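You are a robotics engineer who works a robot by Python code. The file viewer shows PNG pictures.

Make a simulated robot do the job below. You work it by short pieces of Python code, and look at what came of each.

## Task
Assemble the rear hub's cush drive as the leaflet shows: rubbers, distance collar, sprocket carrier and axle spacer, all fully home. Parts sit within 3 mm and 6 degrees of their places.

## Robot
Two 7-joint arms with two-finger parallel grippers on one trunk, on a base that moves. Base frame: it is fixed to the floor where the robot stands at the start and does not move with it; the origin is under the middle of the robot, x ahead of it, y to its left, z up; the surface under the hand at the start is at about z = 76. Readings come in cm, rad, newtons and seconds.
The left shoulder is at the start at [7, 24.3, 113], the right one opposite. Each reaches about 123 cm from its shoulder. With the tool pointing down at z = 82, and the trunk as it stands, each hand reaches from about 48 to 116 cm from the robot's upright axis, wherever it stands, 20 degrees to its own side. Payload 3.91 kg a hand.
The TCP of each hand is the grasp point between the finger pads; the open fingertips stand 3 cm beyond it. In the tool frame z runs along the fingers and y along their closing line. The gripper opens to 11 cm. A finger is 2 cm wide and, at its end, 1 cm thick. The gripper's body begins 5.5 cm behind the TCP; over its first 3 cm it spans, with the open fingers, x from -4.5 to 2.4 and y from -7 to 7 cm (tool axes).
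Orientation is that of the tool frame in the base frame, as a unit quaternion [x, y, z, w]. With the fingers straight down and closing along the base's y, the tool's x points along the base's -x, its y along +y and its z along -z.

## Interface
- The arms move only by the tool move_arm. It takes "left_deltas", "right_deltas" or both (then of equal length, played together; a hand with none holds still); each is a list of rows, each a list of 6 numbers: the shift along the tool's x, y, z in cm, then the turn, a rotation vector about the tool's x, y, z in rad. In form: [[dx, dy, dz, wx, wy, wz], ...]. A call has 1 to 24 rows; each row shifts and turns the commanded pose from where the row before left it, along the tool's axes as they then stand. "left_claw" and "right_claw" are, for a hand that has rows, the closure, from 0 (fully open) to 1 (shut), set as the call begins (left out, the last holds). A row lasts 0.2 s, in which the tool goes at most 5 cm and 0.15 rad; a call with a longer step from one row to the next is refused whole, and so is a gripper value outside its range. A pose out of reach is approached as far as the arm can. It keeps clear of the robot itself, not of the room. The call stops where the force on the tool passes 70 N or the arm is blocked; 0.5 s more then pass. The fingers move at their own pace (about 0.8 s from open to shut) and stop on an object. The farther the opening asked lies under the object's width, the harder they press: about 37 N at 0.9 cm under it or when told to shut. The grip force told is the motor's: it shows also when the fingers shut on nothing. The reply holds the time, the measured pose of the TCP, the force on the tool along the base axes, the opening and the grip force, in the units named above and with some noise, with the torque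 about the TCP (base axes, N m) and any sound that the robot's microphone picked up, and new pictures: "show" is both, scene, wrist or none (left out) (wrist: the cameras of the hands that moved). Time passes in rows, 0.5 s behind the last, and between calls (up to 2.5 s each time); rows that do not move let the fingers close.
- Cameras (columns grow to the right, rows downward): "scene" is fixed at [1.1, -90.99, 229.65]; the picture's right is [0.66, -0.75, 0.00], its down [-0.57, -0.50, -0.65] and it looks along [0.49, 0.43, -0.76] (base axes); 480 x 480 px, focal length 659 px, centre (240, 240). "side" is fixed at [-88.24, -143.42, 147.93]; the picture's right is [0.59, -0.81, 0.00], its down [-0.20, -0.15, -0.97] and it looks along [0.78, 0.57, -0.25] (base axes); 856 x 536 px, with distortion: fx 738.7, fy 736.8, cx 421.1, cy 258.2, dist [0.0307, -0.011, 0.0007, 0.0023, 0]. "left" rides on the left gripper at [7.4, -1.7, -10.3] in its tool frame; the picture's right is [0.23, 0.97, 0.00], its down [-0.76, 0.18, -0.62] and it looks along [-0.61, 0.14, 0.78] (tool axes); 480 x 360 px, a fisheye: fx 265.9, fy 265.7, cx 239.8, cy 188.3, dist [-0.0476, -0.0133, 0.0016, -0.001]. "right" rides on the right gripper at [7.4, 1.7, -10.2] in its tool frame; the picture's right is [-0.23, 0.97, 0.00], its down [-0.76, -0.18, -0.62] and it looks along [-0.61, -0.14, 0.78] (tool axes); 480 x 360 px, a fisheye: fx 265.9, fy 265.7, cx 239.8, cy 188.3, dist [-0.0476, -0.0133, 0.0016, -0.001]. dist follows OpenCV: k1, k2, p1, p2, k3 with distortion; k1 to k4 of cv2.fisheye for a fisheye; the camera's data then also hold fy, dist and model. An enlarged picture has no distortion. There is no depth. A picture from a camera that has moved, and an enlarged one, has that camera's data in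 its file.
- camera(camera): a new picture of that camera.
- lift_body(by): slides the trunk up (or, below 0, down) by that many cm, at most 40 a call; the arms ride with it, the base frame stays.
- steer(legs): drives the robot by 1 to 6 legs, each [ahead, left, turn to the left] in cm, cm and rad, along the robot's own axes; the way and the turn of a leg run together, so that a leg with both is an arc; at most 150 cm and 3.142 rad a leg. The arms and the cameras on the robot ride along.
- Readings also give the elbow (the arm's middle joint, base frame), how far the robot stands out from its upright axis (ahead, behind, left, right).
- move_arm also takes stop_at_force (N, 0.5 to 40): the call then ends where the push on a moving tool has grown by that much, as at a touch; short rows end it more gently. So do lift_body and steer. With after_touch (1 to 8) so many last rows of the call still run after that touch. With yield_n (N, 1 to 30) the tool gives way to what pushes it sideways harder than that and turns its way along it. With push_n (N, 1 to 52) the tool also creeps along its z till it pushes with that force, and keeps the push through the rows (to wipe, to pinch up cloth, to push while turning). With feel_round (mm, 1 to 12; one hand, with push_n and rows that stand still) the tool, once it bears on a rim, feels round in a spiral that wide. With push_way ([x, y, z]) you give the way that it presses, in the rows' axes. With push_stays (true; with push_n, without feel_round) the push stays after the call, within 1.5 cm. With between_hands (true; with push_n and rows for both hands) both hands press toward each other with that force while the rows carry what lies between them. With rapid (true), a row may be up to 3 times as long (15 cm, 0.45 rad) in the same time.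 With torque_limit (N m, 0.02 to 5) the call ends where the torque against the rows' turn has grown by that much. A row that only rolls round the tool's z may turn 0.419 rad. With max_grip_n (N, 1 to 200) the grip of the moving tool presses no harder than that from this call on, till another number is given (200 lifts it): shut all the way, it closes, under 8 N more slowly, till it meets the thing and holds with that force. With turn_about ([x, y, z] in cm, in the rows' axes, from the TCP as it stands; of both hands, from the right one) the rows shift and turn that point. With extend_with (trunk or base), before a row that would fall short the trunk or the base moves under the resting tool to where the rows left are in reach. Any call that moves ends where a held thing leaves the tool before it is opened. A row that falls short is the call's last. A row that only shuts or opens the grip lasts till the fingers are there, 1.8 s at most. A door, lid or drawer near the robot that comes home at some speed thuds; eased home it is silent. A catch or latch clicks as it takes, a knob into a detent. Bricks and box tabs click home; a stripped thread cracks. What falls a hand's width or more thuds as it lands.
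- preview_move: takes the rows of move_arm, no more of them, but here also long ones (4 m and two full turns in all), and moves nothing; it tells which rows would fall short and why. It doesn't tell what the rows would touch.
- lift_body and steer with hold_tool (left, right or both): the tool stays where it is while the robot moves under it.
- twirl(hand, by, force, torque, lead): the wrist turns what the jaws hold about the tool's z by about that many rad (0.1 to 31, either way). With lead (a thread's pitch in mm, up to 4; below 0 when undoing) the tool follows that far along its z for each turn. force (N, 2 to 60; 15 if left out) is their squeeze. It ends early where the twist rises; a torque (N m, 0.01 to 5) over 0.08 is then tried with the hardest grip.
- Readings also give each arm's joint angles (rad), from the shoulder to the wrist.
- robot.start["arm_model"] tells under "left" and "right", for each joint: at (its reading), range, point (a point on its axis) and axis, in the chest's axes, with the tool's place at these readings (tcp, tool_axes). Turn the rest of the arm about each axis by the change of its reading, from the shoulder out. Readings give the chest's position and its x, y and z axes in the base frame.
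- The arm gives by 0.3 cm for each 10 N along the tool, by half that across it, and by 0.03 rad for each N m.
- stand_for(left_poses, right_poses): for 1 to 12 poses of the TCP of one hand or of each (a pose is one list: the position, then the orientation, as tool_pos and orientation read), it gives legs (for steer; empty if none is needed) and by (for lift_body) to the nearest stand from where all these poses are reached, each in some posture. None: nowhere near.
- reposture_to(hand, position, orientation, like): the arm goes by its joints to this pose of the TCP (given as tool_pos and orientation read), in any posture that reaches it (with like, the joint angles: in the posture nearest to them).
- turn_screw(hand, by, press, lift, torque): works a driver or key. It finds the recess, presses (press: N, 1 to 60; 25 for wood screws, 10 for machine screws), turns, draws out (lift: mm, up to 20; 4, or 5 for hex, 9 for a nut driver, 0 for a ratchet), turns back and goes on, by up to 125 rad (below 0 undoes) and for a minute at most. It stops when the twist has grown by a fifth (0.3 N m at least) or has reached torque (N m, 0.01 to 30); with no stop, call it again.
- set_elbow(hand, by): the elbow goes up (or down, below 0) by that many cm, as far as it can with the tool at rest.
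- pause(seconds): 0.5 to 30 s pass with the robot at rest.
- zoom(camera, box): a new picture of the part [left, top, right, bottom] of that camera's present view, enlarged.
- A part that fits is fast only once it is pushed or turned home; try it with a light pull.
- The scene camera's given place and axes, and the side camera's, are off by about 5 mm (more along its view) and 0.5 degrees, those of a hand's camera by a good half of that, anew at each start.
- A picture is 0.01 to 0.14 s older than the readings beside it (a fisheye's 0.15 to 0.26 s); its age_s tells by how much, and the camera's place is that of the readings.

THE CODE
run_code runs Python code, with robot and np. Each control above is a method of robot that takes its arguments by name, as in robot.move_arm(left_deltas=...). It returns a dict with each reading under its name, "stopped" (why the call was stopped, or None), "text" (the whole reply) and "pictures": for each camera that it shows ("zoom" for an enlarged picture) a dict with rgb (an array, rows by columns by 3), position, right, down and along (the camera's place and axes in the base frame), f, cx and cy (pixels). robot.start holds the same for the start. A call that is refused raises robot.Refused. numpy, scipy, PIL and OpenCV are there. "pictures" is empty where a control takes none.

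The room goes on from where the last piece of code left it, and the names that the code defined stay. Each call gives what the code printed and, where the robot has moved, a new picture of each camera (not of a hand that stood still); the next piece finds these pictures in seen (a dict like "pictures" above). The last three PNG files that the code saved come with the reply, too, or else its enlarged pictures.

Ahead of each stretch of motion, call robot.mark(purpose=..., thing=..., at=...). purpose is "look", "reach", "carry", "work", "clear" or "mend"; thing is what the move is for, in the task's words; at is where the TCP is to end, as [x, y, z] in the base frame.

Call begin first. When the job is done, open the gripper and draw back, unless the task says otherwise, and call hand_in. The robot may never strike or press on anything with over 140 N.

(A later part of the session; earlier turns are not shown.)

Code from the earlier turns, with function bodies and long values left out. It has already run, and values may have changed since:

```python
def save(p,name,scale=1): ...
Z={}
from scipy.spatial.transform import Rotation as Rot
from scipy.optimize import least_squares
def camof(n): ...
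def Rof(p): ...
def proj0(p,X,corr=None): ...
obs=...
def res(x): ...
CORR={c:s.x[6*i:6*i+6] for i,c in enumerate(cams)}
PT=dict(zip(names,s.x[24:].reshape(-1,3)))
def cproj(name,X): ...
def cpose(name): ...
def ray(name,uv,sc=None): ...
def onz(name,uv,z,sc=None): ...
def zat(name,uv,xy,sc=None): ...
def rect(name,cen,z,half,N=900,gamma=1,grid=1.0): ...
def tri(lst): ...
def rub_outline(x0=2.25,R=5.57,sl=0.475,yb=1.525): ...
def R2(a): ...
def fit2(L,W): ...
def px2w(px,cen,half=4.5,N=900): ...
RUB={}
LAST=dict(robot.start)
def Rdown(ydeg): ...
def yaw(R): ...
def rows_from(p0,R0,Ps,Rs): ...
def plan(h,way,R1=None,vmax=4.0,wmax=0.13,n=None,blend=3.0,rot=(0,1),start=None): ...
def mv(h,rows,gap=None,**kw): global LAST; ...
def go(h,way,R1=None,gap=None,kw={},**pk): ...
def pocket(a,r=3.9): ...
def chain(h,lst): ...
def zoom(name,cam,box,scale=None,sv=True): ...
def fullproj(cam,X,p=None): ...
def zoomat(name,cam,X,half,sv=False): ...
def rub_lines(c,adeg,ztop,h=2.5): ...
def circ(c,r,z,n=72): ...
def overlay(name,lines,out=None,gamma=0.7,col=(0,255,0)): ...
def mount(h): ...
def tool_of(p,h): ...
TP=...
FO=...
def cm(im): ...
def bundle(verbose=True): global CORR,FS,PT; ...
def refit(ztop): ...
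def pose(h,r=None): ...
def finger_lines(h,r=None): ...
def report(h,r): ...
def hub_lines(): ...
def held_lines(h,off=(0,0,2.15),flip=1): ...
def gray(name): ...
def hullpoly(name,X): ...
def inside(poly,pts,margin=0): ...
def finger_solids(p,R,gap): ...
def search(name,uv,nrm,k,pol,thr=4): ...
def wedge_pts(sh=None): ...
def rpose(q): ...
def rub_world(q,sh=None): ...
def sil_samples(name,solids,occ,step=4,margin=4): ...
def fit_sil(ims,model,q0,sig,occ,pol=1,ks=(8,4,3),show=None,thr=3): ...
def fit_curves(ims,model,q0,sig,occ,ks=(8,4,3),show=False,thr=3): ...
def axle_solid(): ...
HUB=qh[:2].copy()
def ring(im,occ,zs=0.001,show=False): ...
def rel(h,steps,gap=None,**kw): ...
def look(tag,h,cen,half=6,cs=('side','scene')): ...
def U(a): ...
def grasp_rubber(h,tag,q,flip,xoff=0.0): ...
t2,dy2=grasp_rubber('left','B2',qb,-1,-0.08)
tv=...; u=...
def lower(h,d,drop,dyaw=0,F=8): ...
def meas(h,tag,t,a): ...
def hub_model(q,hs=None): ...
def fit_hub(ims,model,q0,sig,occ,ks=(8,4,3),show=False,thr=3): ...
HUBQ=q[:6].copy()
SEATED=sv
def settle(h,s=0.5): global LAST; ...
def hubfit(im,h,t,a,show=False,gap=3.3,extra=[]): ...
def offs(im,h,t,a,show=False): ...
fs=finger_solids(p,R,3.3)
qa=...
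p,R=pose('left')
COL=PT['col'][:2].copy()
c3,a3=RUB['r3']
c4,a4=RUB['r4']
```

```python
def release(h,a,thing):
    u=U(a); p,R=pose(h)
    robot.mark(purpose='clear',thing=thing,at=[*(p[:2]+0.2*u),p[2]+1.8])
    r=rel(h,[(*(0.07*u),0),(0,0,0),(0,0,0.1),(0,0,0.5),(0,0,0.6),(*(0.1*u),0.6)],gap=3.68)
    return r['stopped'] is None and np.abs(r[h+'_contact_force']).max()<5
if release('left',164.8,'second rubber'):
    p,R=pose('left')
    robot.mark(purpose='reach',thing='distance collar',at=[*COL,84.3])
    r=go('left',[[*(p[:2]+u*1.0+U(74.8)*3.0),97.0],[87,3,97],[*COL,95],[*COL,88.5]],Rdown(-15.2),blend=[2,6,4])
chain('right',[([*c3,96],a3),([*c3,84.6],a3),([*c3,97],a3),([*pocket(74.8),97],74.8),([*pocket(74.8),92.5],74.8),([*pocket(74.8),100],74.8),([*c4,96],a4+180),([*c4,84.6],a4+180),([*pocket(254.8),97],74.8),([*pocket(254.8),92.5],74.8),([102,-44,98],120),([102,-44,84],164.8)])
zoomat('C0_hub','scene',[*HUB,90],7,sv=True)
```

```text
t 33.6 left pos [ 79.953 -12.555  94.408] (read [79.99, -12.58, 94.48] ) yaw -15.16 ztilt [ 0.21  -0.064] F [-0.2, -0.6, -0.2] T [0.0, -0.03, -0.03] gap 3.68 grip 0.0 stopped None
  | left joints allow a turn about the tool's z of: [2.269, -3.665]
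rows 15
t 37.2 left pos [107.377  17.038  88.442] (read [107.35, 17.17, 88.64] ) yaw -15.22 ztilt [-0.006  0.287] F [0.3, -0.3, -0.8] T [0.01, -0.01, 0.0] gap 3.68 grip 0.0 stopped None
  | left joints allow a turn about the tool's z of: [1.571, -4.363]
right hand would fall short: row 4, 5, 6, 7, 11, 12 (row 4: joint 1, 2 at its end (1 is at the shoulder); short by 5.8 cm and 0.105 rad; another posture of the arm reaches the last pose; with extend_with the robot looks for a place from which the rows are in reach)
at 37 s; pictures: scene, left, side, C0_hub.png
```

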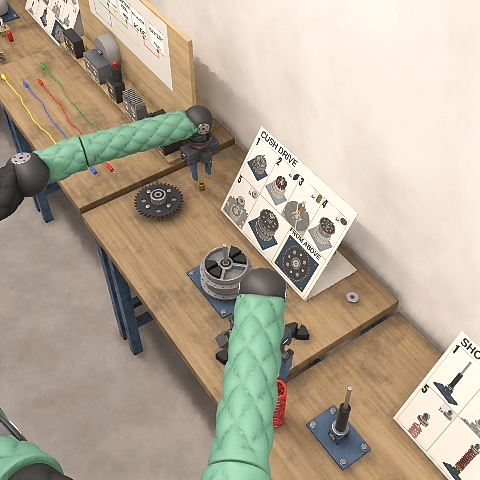

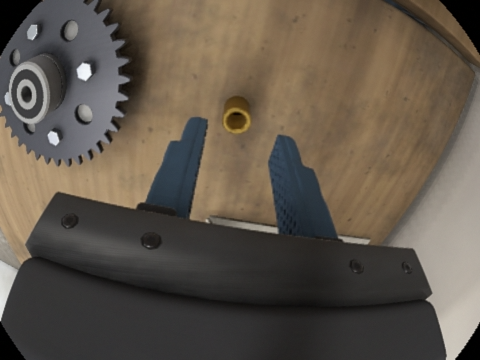

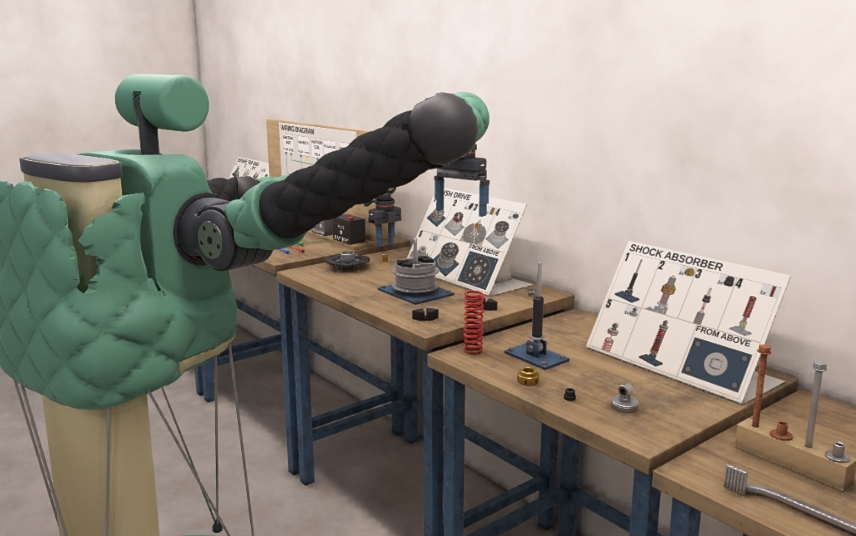

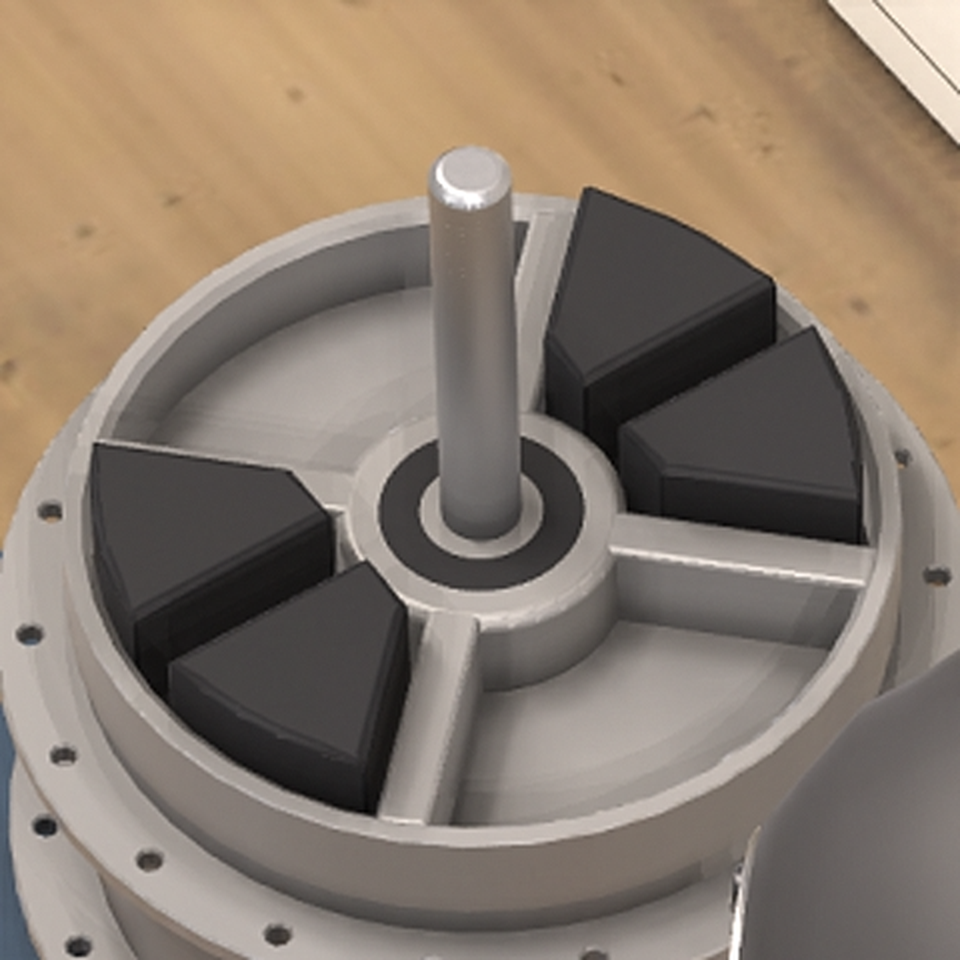

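```python
AM=robot.start['arm_model']
def fk(h,q,r=None):
    r=r or LAST; m=AM[h]; R=np.eye(3); t=np.zeros(3); pts=[]
    for i in range(7):
        a=R@np.array(m['axis'][i]); pt=R@np.array(m['point'][i])+t; pts.append(pt)
        Q=Rot.from_rotvec(a/np.linalg.norm(a)*(q[i]-m['at'][i])).as_matrix(); R=Q@R; t=Q@(t-pt)+pt
    C=np.array(r['chest axes']).T; c=np.array(r['chest position'])
    return C@(R@np.array(m['tcp'])+t)+c, C@R@np.array(m['tool_axes']).T, np.array(pts)@C.T+c
print(fk('right',LAST['right_joint angles'])[:2],pose('right'),LAST['right_joint angles'],LAST['chest position'],LAST['left_joint angles'])
def ik(h,p,R,like,w=0.05):
    rg=np.array(AM[h]['range'])
    def res(q):
        P,Q,_=fk(h,q); return np.r_[P-p,Rot.from_matrix(Q@R.T).as_rotvec()*30,w*(q-like)]
    s=least_squares(res,np.clip(like,rg[:,0]+.01,rg[:,1]-.01),bounds=(rg[:,0],rg[:,1])); return s.x
q0=np.array(LAST['right_joint angles'])
for like in([1.3,0.9,-1.3,1.9,1.5,-1.6,1.5],[1.0,1.0,-0.9,1.9,1.5,-1.6,1.5]):
    qt=ik('right',np.array([*c3,100]),Rdown(a3),np.array(like)); print('target',qt,fk('right',qt)[2][3])
    for s_ in np.linspace(0,1,9):
        P,Q,pts=fk('right',q0+(qt-q0)*s_); print('  ',P,Q[:,2],'elbow',pts[3])
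for P,y in[([*c3,84.6],a3),([*pocket(74.8),92.5],74.8),([*c4,84.6],a4+180),([102,-44,84],164.8),([*HUB,102],164.8)]:
    qq=ik('right',np.array(P),Rdown(y),qt); print(P,qq,fk('right',qq)[2][3])
```

```text
(array([ 54.942, -48.073, 116.978]), array([[-1.   , -0.003,  0.007],
       [-0.003,  1.   , -0.001],
       [-0.007, -0.001, -1.   ]])) (array([ 55.895, -48.411, 116.382]), array([[-1.   , -0.   , -0.001],
       [-0.   ,  1.   ,  0.003],
       [ 0.001,  0.003, -1.   ]])) [-0.024, 2.016, 0.227, 2.114, 2.046, -1.496, 0.581] [1.06, -0.39, 113.72] [1.473, 0.279, -1.442, 0.733, 1.428, -1.564, -1.388]
target [ 1.397  1.06  -1.254  2.071  1.575 -1.756  1.808] [ 36.403 -69.784 109.781]
   [ 54.942 -48.073 116.978] [ 0.007 -0.001 -1.   ] elbow [ 11.315 -72.8   137.721]
   [ 53.534 -52.681 114.112] [ 0.02   0.055 -0.998] elbow [  8.113 -75.537 131.582]
   [ 53.123 -54.835 110.281] [ 0.022  0.115 -0.993] elbow [  7.158 -77.391 124.94 ]
   [ 53.947 -54.558 106.248] [ 0.015  0.168 -0.986] elbow [  8.483 -78.327 118.52 ]
   [ 55.875 -52.091 102.735] [-0.001  0.203 -0.979] elbow [ 11.895 -78.335 113.023]
   [ 58.514 -47.862 100.256] [-0.02   0.209 -0.978] elbow [ 16.998 -77.432 109.053]
   [ 61.36  -42.437  99.034] [-0.033  0.179 -0.983] elbow [ 23.23  -75.662 107.057]
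   [ 63.972 -36.451  99.023] [-0.03   0.109 -0.994] elbow [ 29.931 -73.085 107.287]
   [ 66.089 -30.546 100.   ] [ 0. -0. -1.] elbow [ 36.403 -69.784 109.781]
target [ 1.151  0.994 -0.946  2.071  1.494 -1.91   1.802] [ 37.213 -68.04  102.68 ]
   [ 54.942 -48.073 116.978] [ 0.007 -0.001 -1.   ] elbow [ 11.315 -72.8   137.721]
   [ 53.685 -52.418 114.178] [ 0.014  0.044 -0.999] elbow [  8.687 -75.633 131.261]
   [ 53.305 -54.592 110.508] [ 0.011  0.091 -0.996] elbow [  8.03  -77.503 124.357]
   [ 54.016 -54.584 106.613] [-0.     0.132 -0.991] elbow [  9.387 -78.37  117.587]
   [ 55.758 -52.536 103.117] [-0.016  0.159 -0.987] elbow [ 12.634 -78.222 111.518]
   [ 58.251 -48.718 100.518] [-0.032  0.164 -0.986] elbow [ 17.493 -77.069 106.658]
   [ 61.085 -43.495  99.114] [-0.041  0.14  -0.989] elbow [ 23.553 -74.947 103.411]
   [ 63.821 -37.291  98.98 ] [-0.033  0.085 -0.996] elbow [ 30.311 -71.912 102.046]
   [ 66.089 -30.546 100.   ] [ 0. -0. -1.] elbow [ 37.213 -68.04  102.68 ]
[np.float64(66.08848722492027), np.float64(-30.54561486232752), 84.6] [ 0.972  1.013 -1.046  2.056  1.301 -1.711  1.751] [ 34.039 -68.532  97.627]
[np.float64(84.92674591552053), np.float64(-10.017424665618229), 92.5] [ 1.267  0.513 -1.166  1.562  1.296 -1.812  1.227] [ 54.104 -47.915 100.549]
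[np.float64(83.45010420199513), np.float64(-39.03978111341118), 84.6] [ 1.072  0.88  -1.03   1.584  1.259 -1.711  1.88 ] [ 40.442 -63.981  97.759]
[102, -44, 84] [ 1.325  0.601 -1.243  0.869  1.296 -1.58  -1.073] [ 52.582 -52.04  103.565]
[np.float64(83.90420811882116), np.float64(-13.780988994060243), 102] [ 1.382  0.576 -1.158  1.6    1.413 -1.881 -0.339] [ 53.748 -50.961 106.326]
at 37 s; pictures: none, as the robot has not moved
```

```python
robot.mark(purpose='reach',thing='third rubber',at=[*c3,84.6])
qt=ik('right',np.array([*c3,102]),Rdown(a3),np.array([1.45,1.0,-1.35,2.0,1.55,-1.7,1.8])); print(qt)
r=robot.reposture_to(hand='right',position=[float(c3[0]),float(c3[1]),102.0],orientation=Rot.from_matrix(Rdown(a3)).as_quat().tolist(),like=qt.tolist())
LAST={**LAST,**r}; report('right',r); print(r['right_joint angles'],r['right_elbow'])
p,R=pose('right')
if r['stopped'] is None and np.linalg.norm(p-[*c3,102])<2:
    r=mv('right',plan('right',[[*c3,88.5]],Rdown(a3))+[[0]*6],gap=5.0)
    print(r['right_joint angles'],r['right_elbow'])
    look('D1','right',[*c3,83.5],6)
    p,R=tool_of(Z['D1_right'],'right'); fs=finger_solids(p,R,5)
    q3=fit_sil(['D1_right'],lambda q:rub_world([*q,0,0]),[*c3,79.93,a3],[.4,.4,.4,1],fs,ks=(14,8,4,3),show=True)
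    for c in['side','scene']: overlay('D1_'+c,finger_lines('right')+rub_lines(c3,a3,82.42))
chain('right',[([*c3,84.6],a3),([*c3,97],a3),([*pocket(74.8),97],74.8),([*pocket(74.8),92.5],74.8),([*pocket(74.8),100],74.8),([*c4,96],a4+180),([*c4,84.6],a4+180),([*pocket(254.8),97],74.8),([*pocket(254.8),92.5],74.8),([102,-44,98],120),([102,-44,84],164.8)])
```

```text
[ 1.485  1.065 -1.32   2.067  1.618 -1.745  1.81 ]
t 44.2 right pos [ 66.117 -30.58  102.045] (read [66.09, -30.57, 102.03] ) yaw 43.45 ztilt [-0.039  0.2  ] F [-0.3, -0.1, 0.2] T [0.03, -0.02, 0.0] gap 11.0 grip 0.1 stopped None
[1.557, 1.08, -1.381, 2.089, 1.646, -1.721, 1.826] [35.52, -70.14, 113.5]
t 45.8 right pos [ 66.061 -30.586  88.509] (read [66.15, -30.54, 88.44] ) yaw 43.81 ztilt [ 0.096 -0.019] F [-0.4, 0.2, -0.8] T [-0.02, 0.02, -0.02] gap 4.96 grip 0.1 stopped None
  | right joints allow a turn about the tool's z of: [1.222, -4.712]
[1.407, 1.089, -1.482, 2.098, 1.464, -1.555, 1.812] [35.38, -70.58, 109.09]
fit [ 66.202 -30.596  80.33   43.961] n [143] med res px 0.24
every row is in reach
at 46 s; pictures: scene, right, side, D1_right_o.png, D1_side_o.png, D1_scene_o.png
```

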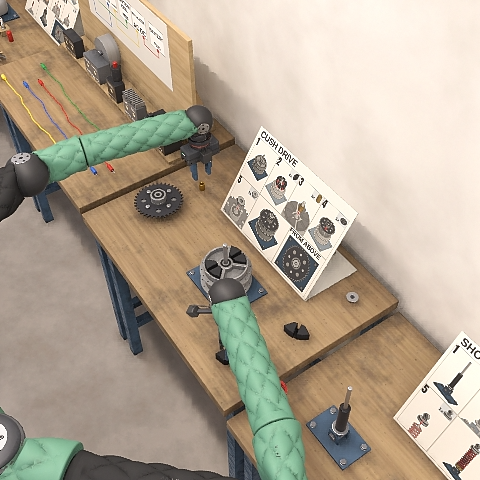

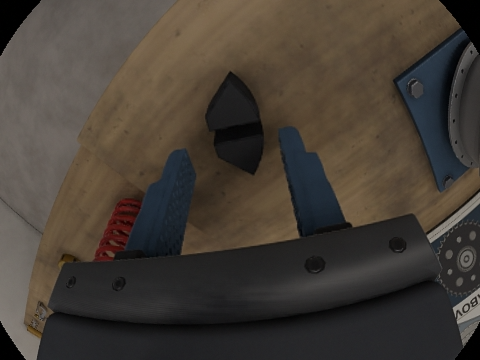

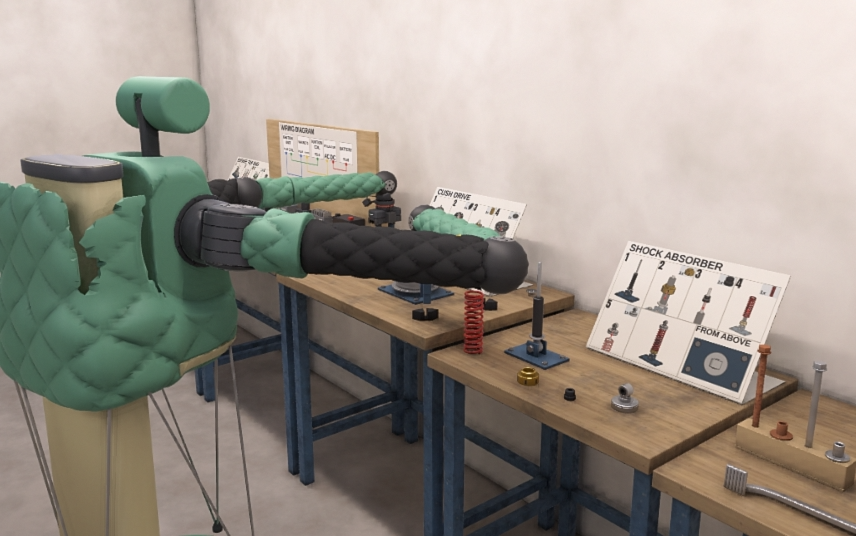

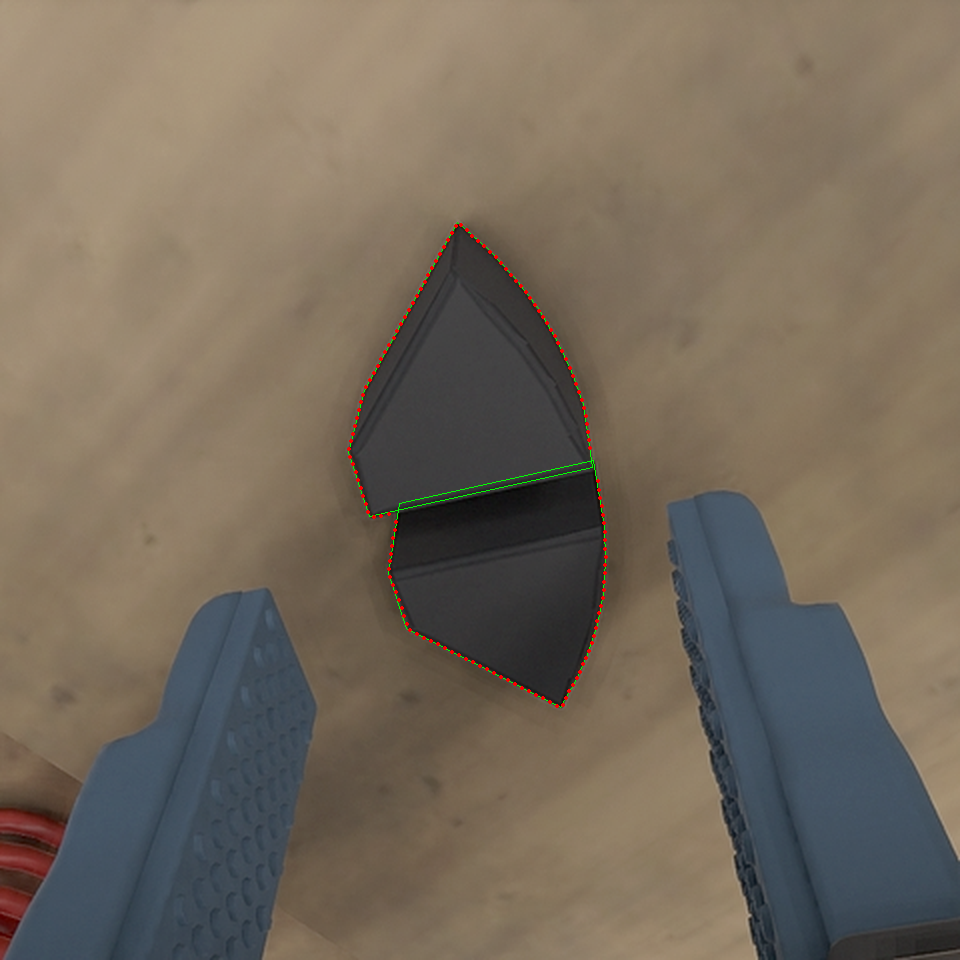

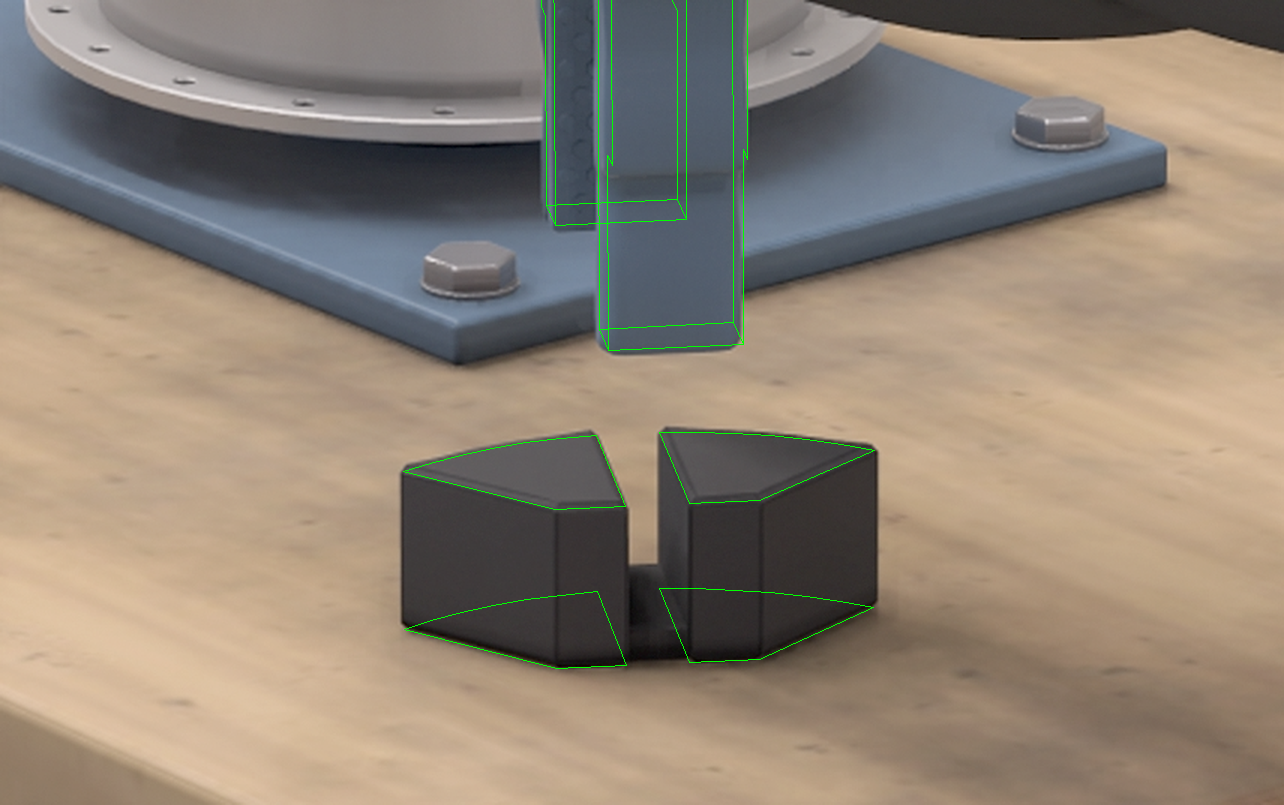

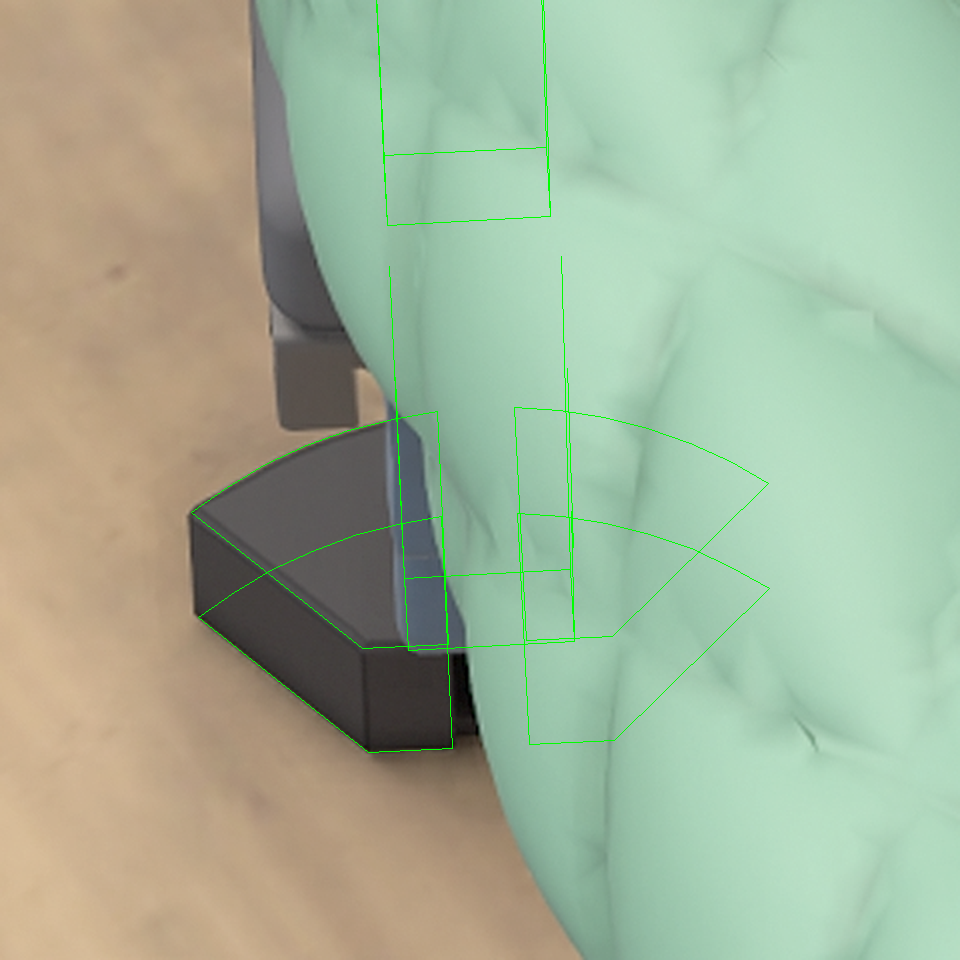

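```python
qw=fit_sil(['D1_side','s_right'],lambda q:rub_world([*q,0,0]),[*c3,79.95,a3],[.1,.1,.05,1],[],ks=(4,3))
TP['D1']=(*tool_of(Z['D1_right'],'right'),4.98)
FR=[f for f in FO if f[1].startswith('hr_')]+[('D1','D1_right',1,-1,(269,588)),('D1','D1_right',-1,-1,(317,713)),('D1','D1_right',1,1,(667,504))]
V=np.concatenate(rub_world([*q3,0,0])); Vw=np.concatenate(rub_world([*c3,79.95,qw[3],0,0])); uvV=cproj('D1_right',V)*2; idx=[0,1,8,9,10,11,17,27,35,36,37,38,44]
def resR(x):
    C=x[:6]; r=[]
    for t,im,sx,sy,uv in FR:
        p,R,g=TP[t]; r+=list((proj0(Z[im],p+R@np.array([sx*FS[0],sy*(g/2+FS[1]),FS[2]]),C)[0]*2-uv)/2.5)
    for n in obs:
        for im,uv in obs[n].items():
            if cm(im)=='right': r+=list((proj0(Z[im],PT[n],C+x[6:12])[0]*2-uv)/2.5)
    r+=list(((proj0(Z['D1_right'],Vw[idx],C+x[12:18])*2-uvV[idx])/1.0).ravel())
    sg=np.array([.08,.08,.08,.002,.002,.002])
    return np.r_[r,x[6:12]/sg,x[12:18]/sg,C/np.array([.3,.3,.4,.005,.005,.005])]
s=least_squares(resR,np.r_[CORR['right'],np.zeros(12)]); print(CORR['right'],s.x[:6],s.x[6:12],s.x[12:],s.cost); print(np.round(s.fun[:14]*2.5,1))
```

```text
fit [ 65.315 -31.115  80.297  44.574] n [237, 127] med res px 0.32
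[ 0.278 -0.302  0.43   0.006 -0.    -0.002] [ 0.246 -0.308  0.434  0.006  0.002 -0.003] [ 0.02   0.007  0.017  0.    -0.002  0.001] [-0.085 -0.262  0.195  0.002  0.002 -0.005] 26.797796033214002
[ 0.6  1.1 -2.2 -0.6  1.7  2.5  1.   0.4 -1.8 -0.4 -1.2 -6.2  0.9  0.1]
at 46 s; pictures: none, as the robot has not moved
```

```python
settle('right')
look('D2','right',[*c3,83.5],6,cs=('side',))
p,R=tool_of(Z['D2_right'],'right'); fs=finger_solids(p,R,5)
q3=fit_sil(['D2_right'],lambda q:rub_world([*q,0,0]),[*c3,79.93,a3],[.4,.4,.4,1],fs,ks=(14,8,4,3))
overlay('D2_side',finger_lines('right')+rub_lines(c3,a3,82.42))
overlay('D2_right',finger_lines('right')+rub_lines(c3,a3,82.42))
```

```text
t 46.3 right pos [ 66.056 -30.607  88.478] (read [66.15, -30.55, 88.41] ) yaw 43.80 ztilt [ 0.076 -0.024] F [0.1, 0.9, -0.3] T [-0.01, 0.02, -0.02] gap 4.96 grip 0.1 stopped None
fit [ 66.113 -30.601  80.103  44.031] n [142] med res px 0.24
at 46 s; pictures: scene, side, D2_side_o.png, D2_right_o.png
```

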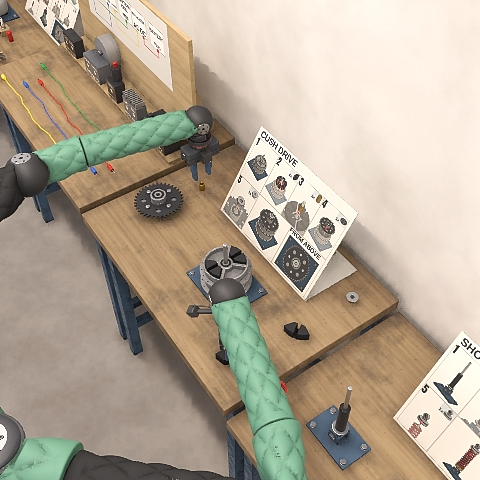

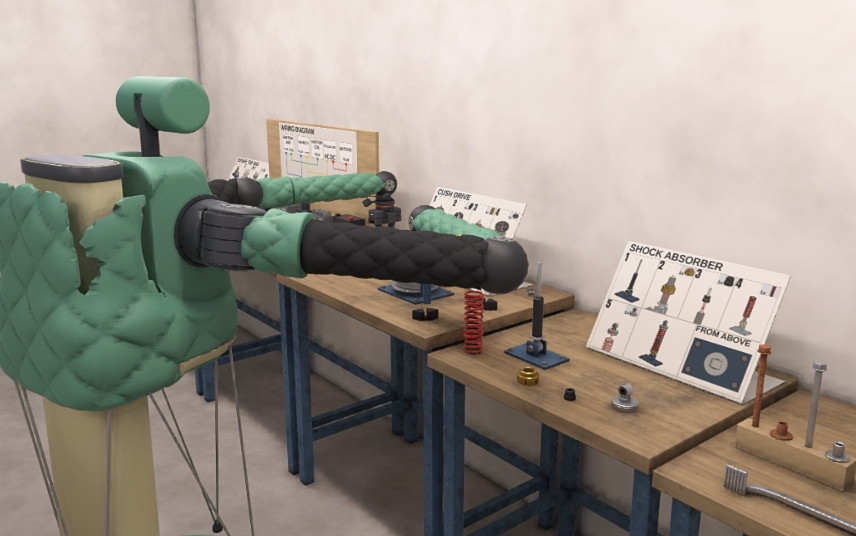

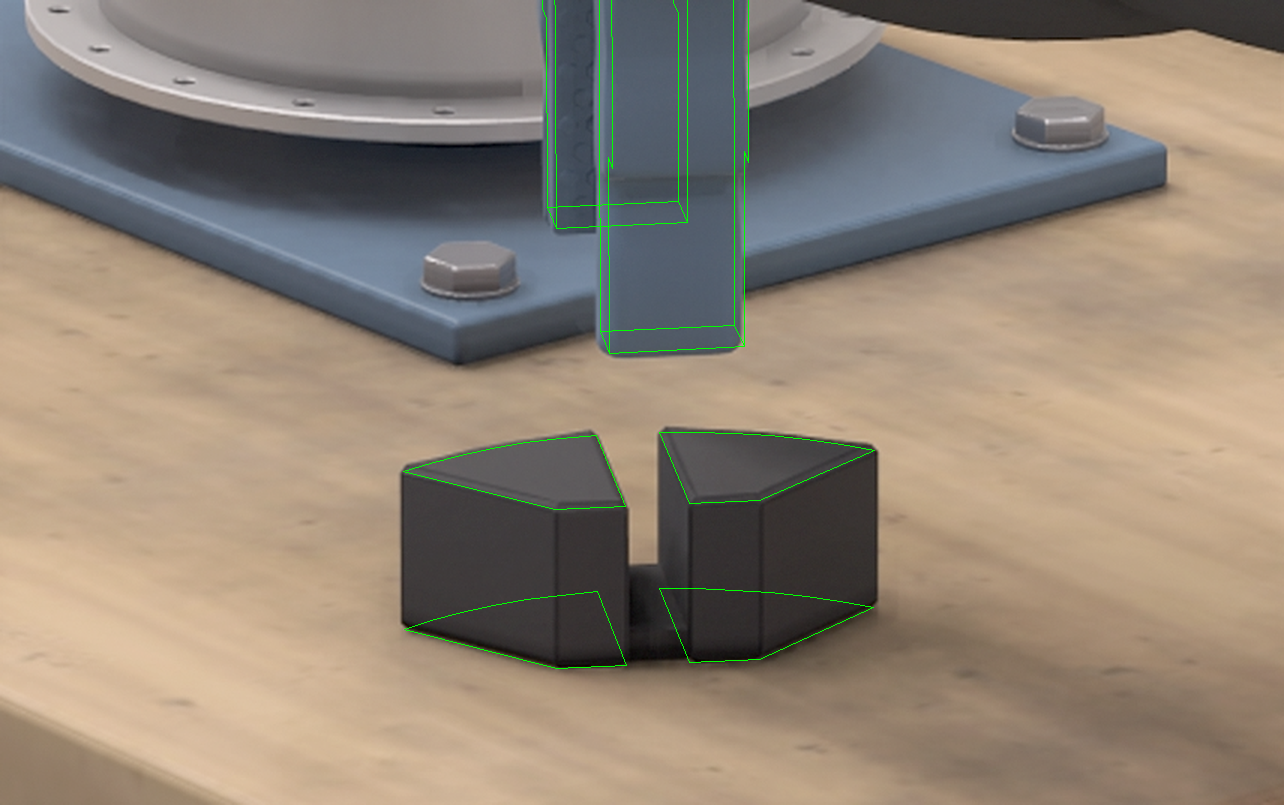

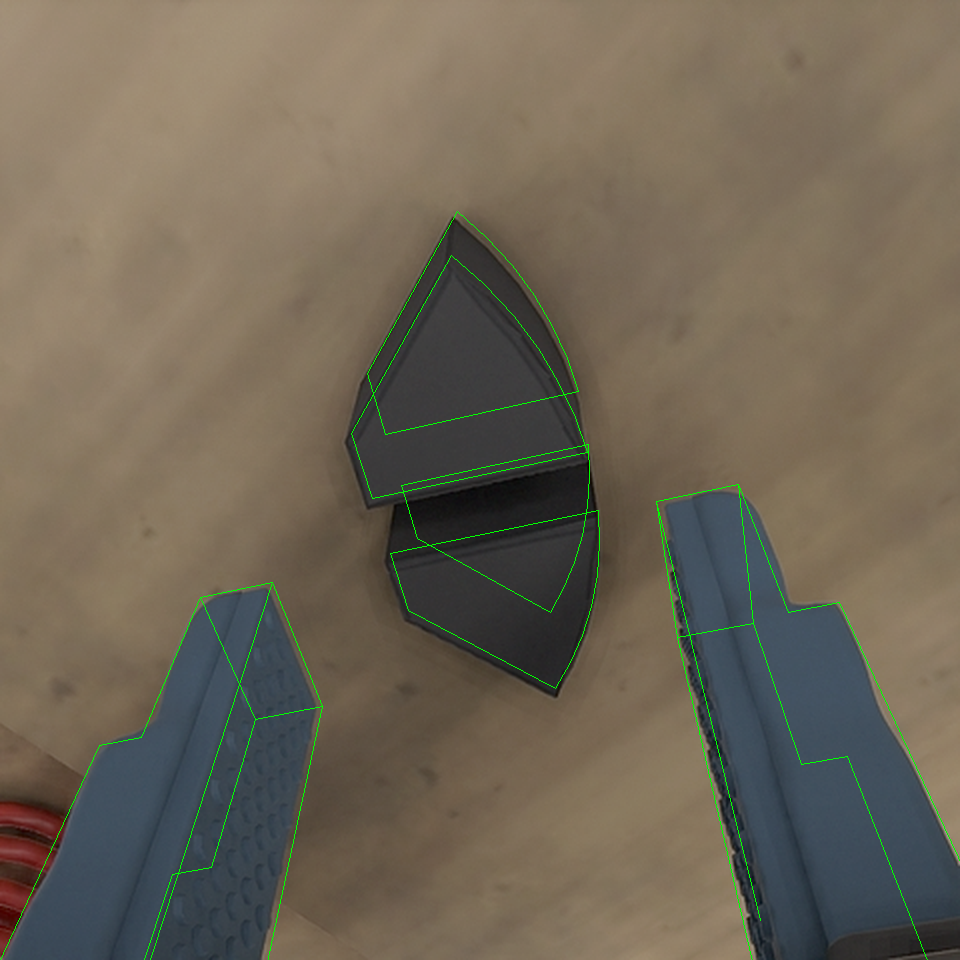

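```python
t3,dy3=grasp_rubber('right','D3',np.r_[q3[:2],80.05,43.8,0,0],1,-0.03)
if 3.1<LAST['right_finger_gap']<3.5:
    a=74.8; u=U(a); tv=U(a+90); R=Rdown(74.8); tg=HUB+3.9*u-(R@t3)[:2]
    robot.mark(purpose='carry',thing='third rubber',at=[*tg,92.5])
    r=go('right',[[*q3[:2],94],[*(tg+u*1.0+tv*9),97],[*(tg+u*0.15),97],[*(tg+u*0.15),94.7]],R,blend=[5,6,1.8],rot=(0.1,0.75),vmax=3.6)
    settle('right')
    look('D4','right',[*(HUB+u*2),91],6.5,cs=('scene',))
    e,zb=offs('D4_right','right',t3,a,show=True)
    overlay('D4_scene',[])
    print(LAST['right_joint angles'],LAST['right_elbow'])
```

```text
rows 4
t 47.5 right pos [ 66.017 -30.598  84.882] (read [65.98, -30.55, 84.82] ) yaw 43.92 ztilt [ 0.058 -0.073] F [-0.2, -0.8, -0.4] T [0.02, 0.0, 0.01] gap 4.96 grip 0.0 stopped None
  | right joints allow a turn about the tool's z of: [1.222, -4.712]
t 48.9 right pos [ 66.093 -30.452  84.944] (read [66.01, -30.5, 84.83] ) yaw 43.84 ztilt [-0.133 -0.461] F [-0.8, -0.9, 0.0] T [0.01, -0.02, 0.0] gap 3.28 grip 21.9 stopped None
  | right joints allow a turn about the tool's z of: [1.222, -4.712]
fit [ 66.223 -30.555  80.155  43.939   0.009   0.082] n [113] med res px 0.05
in tool [-0.143  0.057  4.789] dyaw 0.10353034084309343
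rows 15
t 52.5 right pos [84.886 -9.93  94.728] (read [84.7, -9.89, 94.74] ) yaw 75.15 ztilt [0.184 0.384] F [-0.2, -0.1, -0.2] T [-0.01, 0.03, -0.02] gap 3.28 grip 21.4 stopped None
  | right joints allow a turn about the tool's z of: [1.745, -4.189]
t 53.0 right pos [84.898 -9.93  94.712] (read [84.72, -9.89, 94.72] ) yaw 75.14 ztilt [0.142 0.394] F [0.9, 0.2, 0.4] T [-0.02, 0.04, 0.02] gap 3.28 grip 21.3 stopped None
cfit [ 84.075 -13.892  89.303] n [37, 18] med res px 0.03
hub [ 84.034 -13.82   89.441   0.122] n 118 med res px 0.13
D4_right rad,tan [0.174 0.031] height over ring 0.4836094841675731 tool yaw rel 75.01398749850482 tilt [0.143 0.394]
[1.501, 0.576, -1.454, 1.606, 1.506, -1.641, 1.285] [54.32, -50.52, 111.03]
at 53 s; pictures: scene, right, side, D3_o.png, D4_right_o.png, D4_scene_o.png
```

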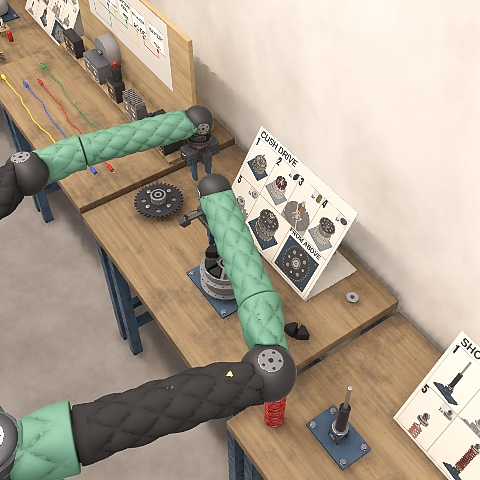

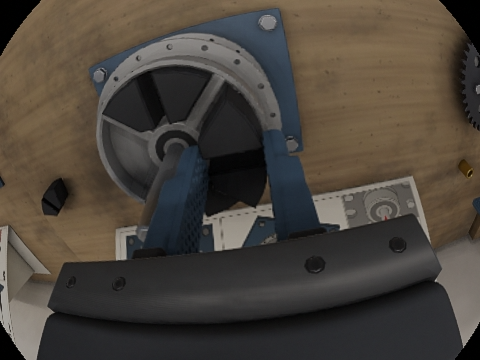

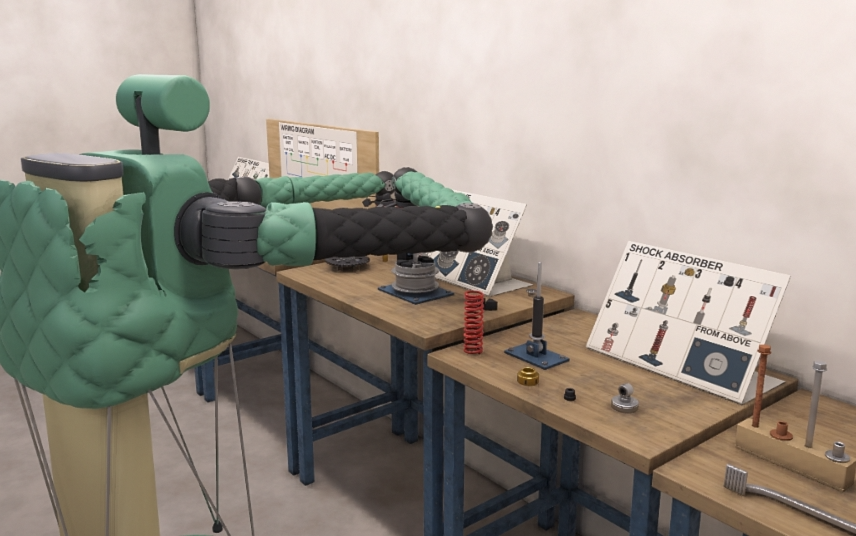

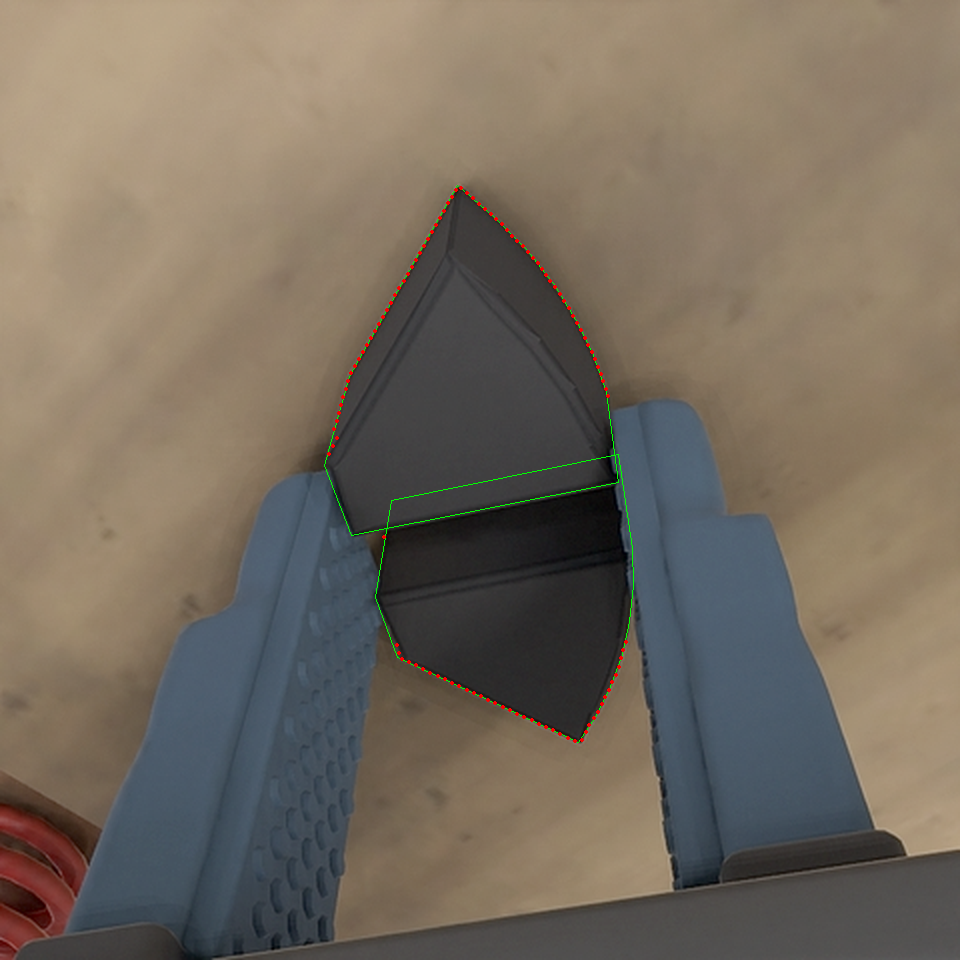

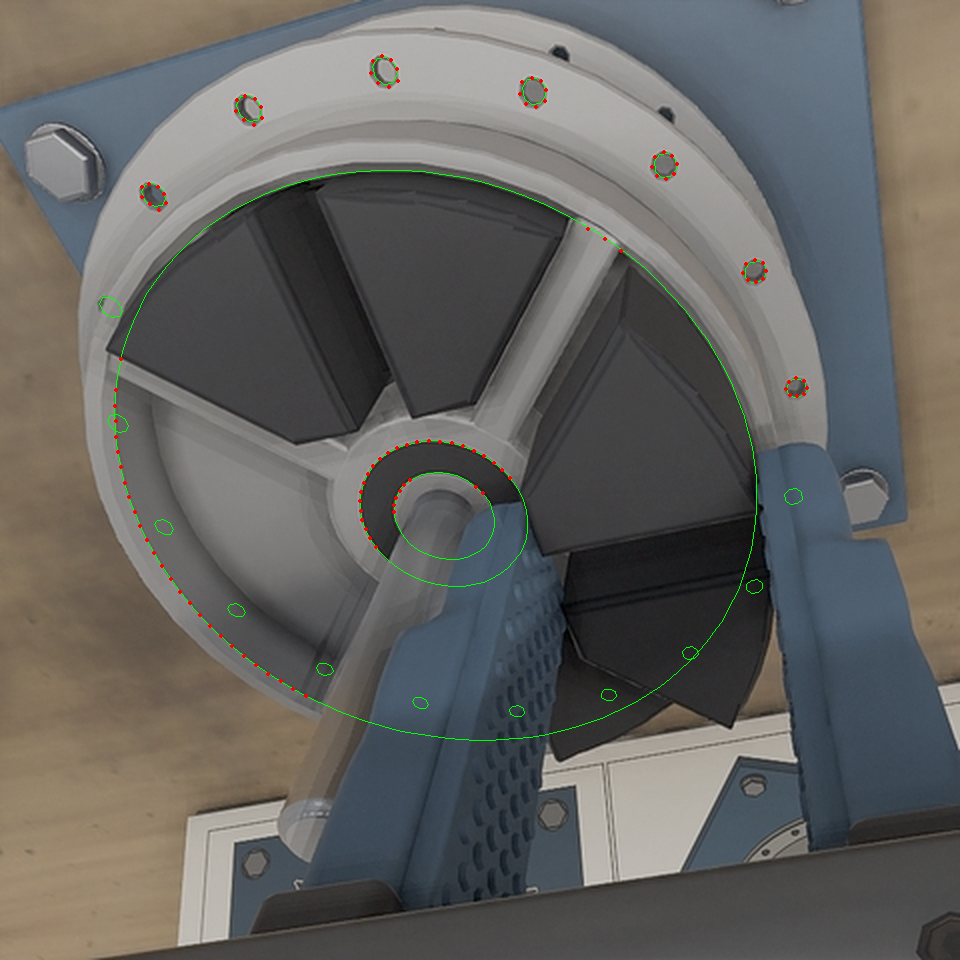

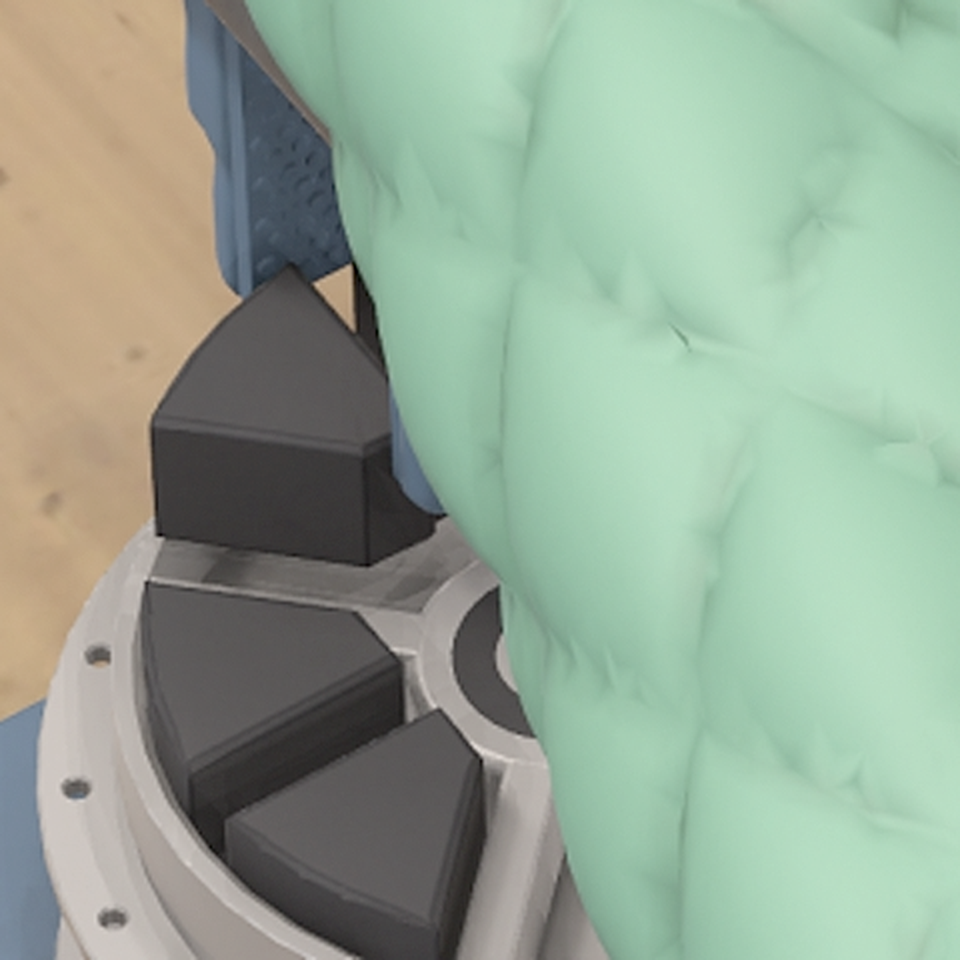

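```python
r=lower('right',-0.11*u-0.02*tv,2.4,dyaw=-0.25,F=6)
settle('right')
look('D5','right',[*(HUB+u*2),91],6.5,cs=('scene',))
e,zb=offs('D5_right','right',t3,74.8,show=True)
overlay('D5_scene',[])
```

```text
t 56.0 right pos [ 84.795 -10.054  92.73 ] (read [84.7, -9.97, 92.66] ) yaw 74.59 ztilt [-0.016  0.45 ] F [0.7, 1.2, 1.1] T [0.03, -0.03, 0.0] gap 3.28 grip 21.9 stopped stopped in row 11 (right hand): the force on the tool changed by as much as was asked; the commanded pose now lies on the row's line, as far along as the tool got
  | right joints allow a turn about the tool's z of: [1.745, -4.189]
  | stopped in row 11 (right hand): the force on the tool changed by as much as was asked; the commanded pose now lies on the row's line, as far along as the tool got
t 56.5 right pos [ 84.784 -10.054  92.73 ] (read [84.7, -9.97, 92.66] ) yaw 74.60 ztilt [-0.025  0.44 ] F [0.9, 0.5, 1.9] T [0.05, -0.02, -0.02] gap 3.28 grip 21.4 stopped None
cfit [ 83.976 -13.912  89.303] n [31, 23] med res px 0.02
hub [ 83.905 -13.789  89.506   0.082] n 109 med res px 0.18
D5_right rad,tan [ 0.026 -0.006] height over ring -1.5647227491515001 tool yaw rel 74.51410310541608 tilt [-0.025  0.44 ]
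at 56 s; pictures: scene, right, side, D5_right_o.png, D5_scene_o.png
```

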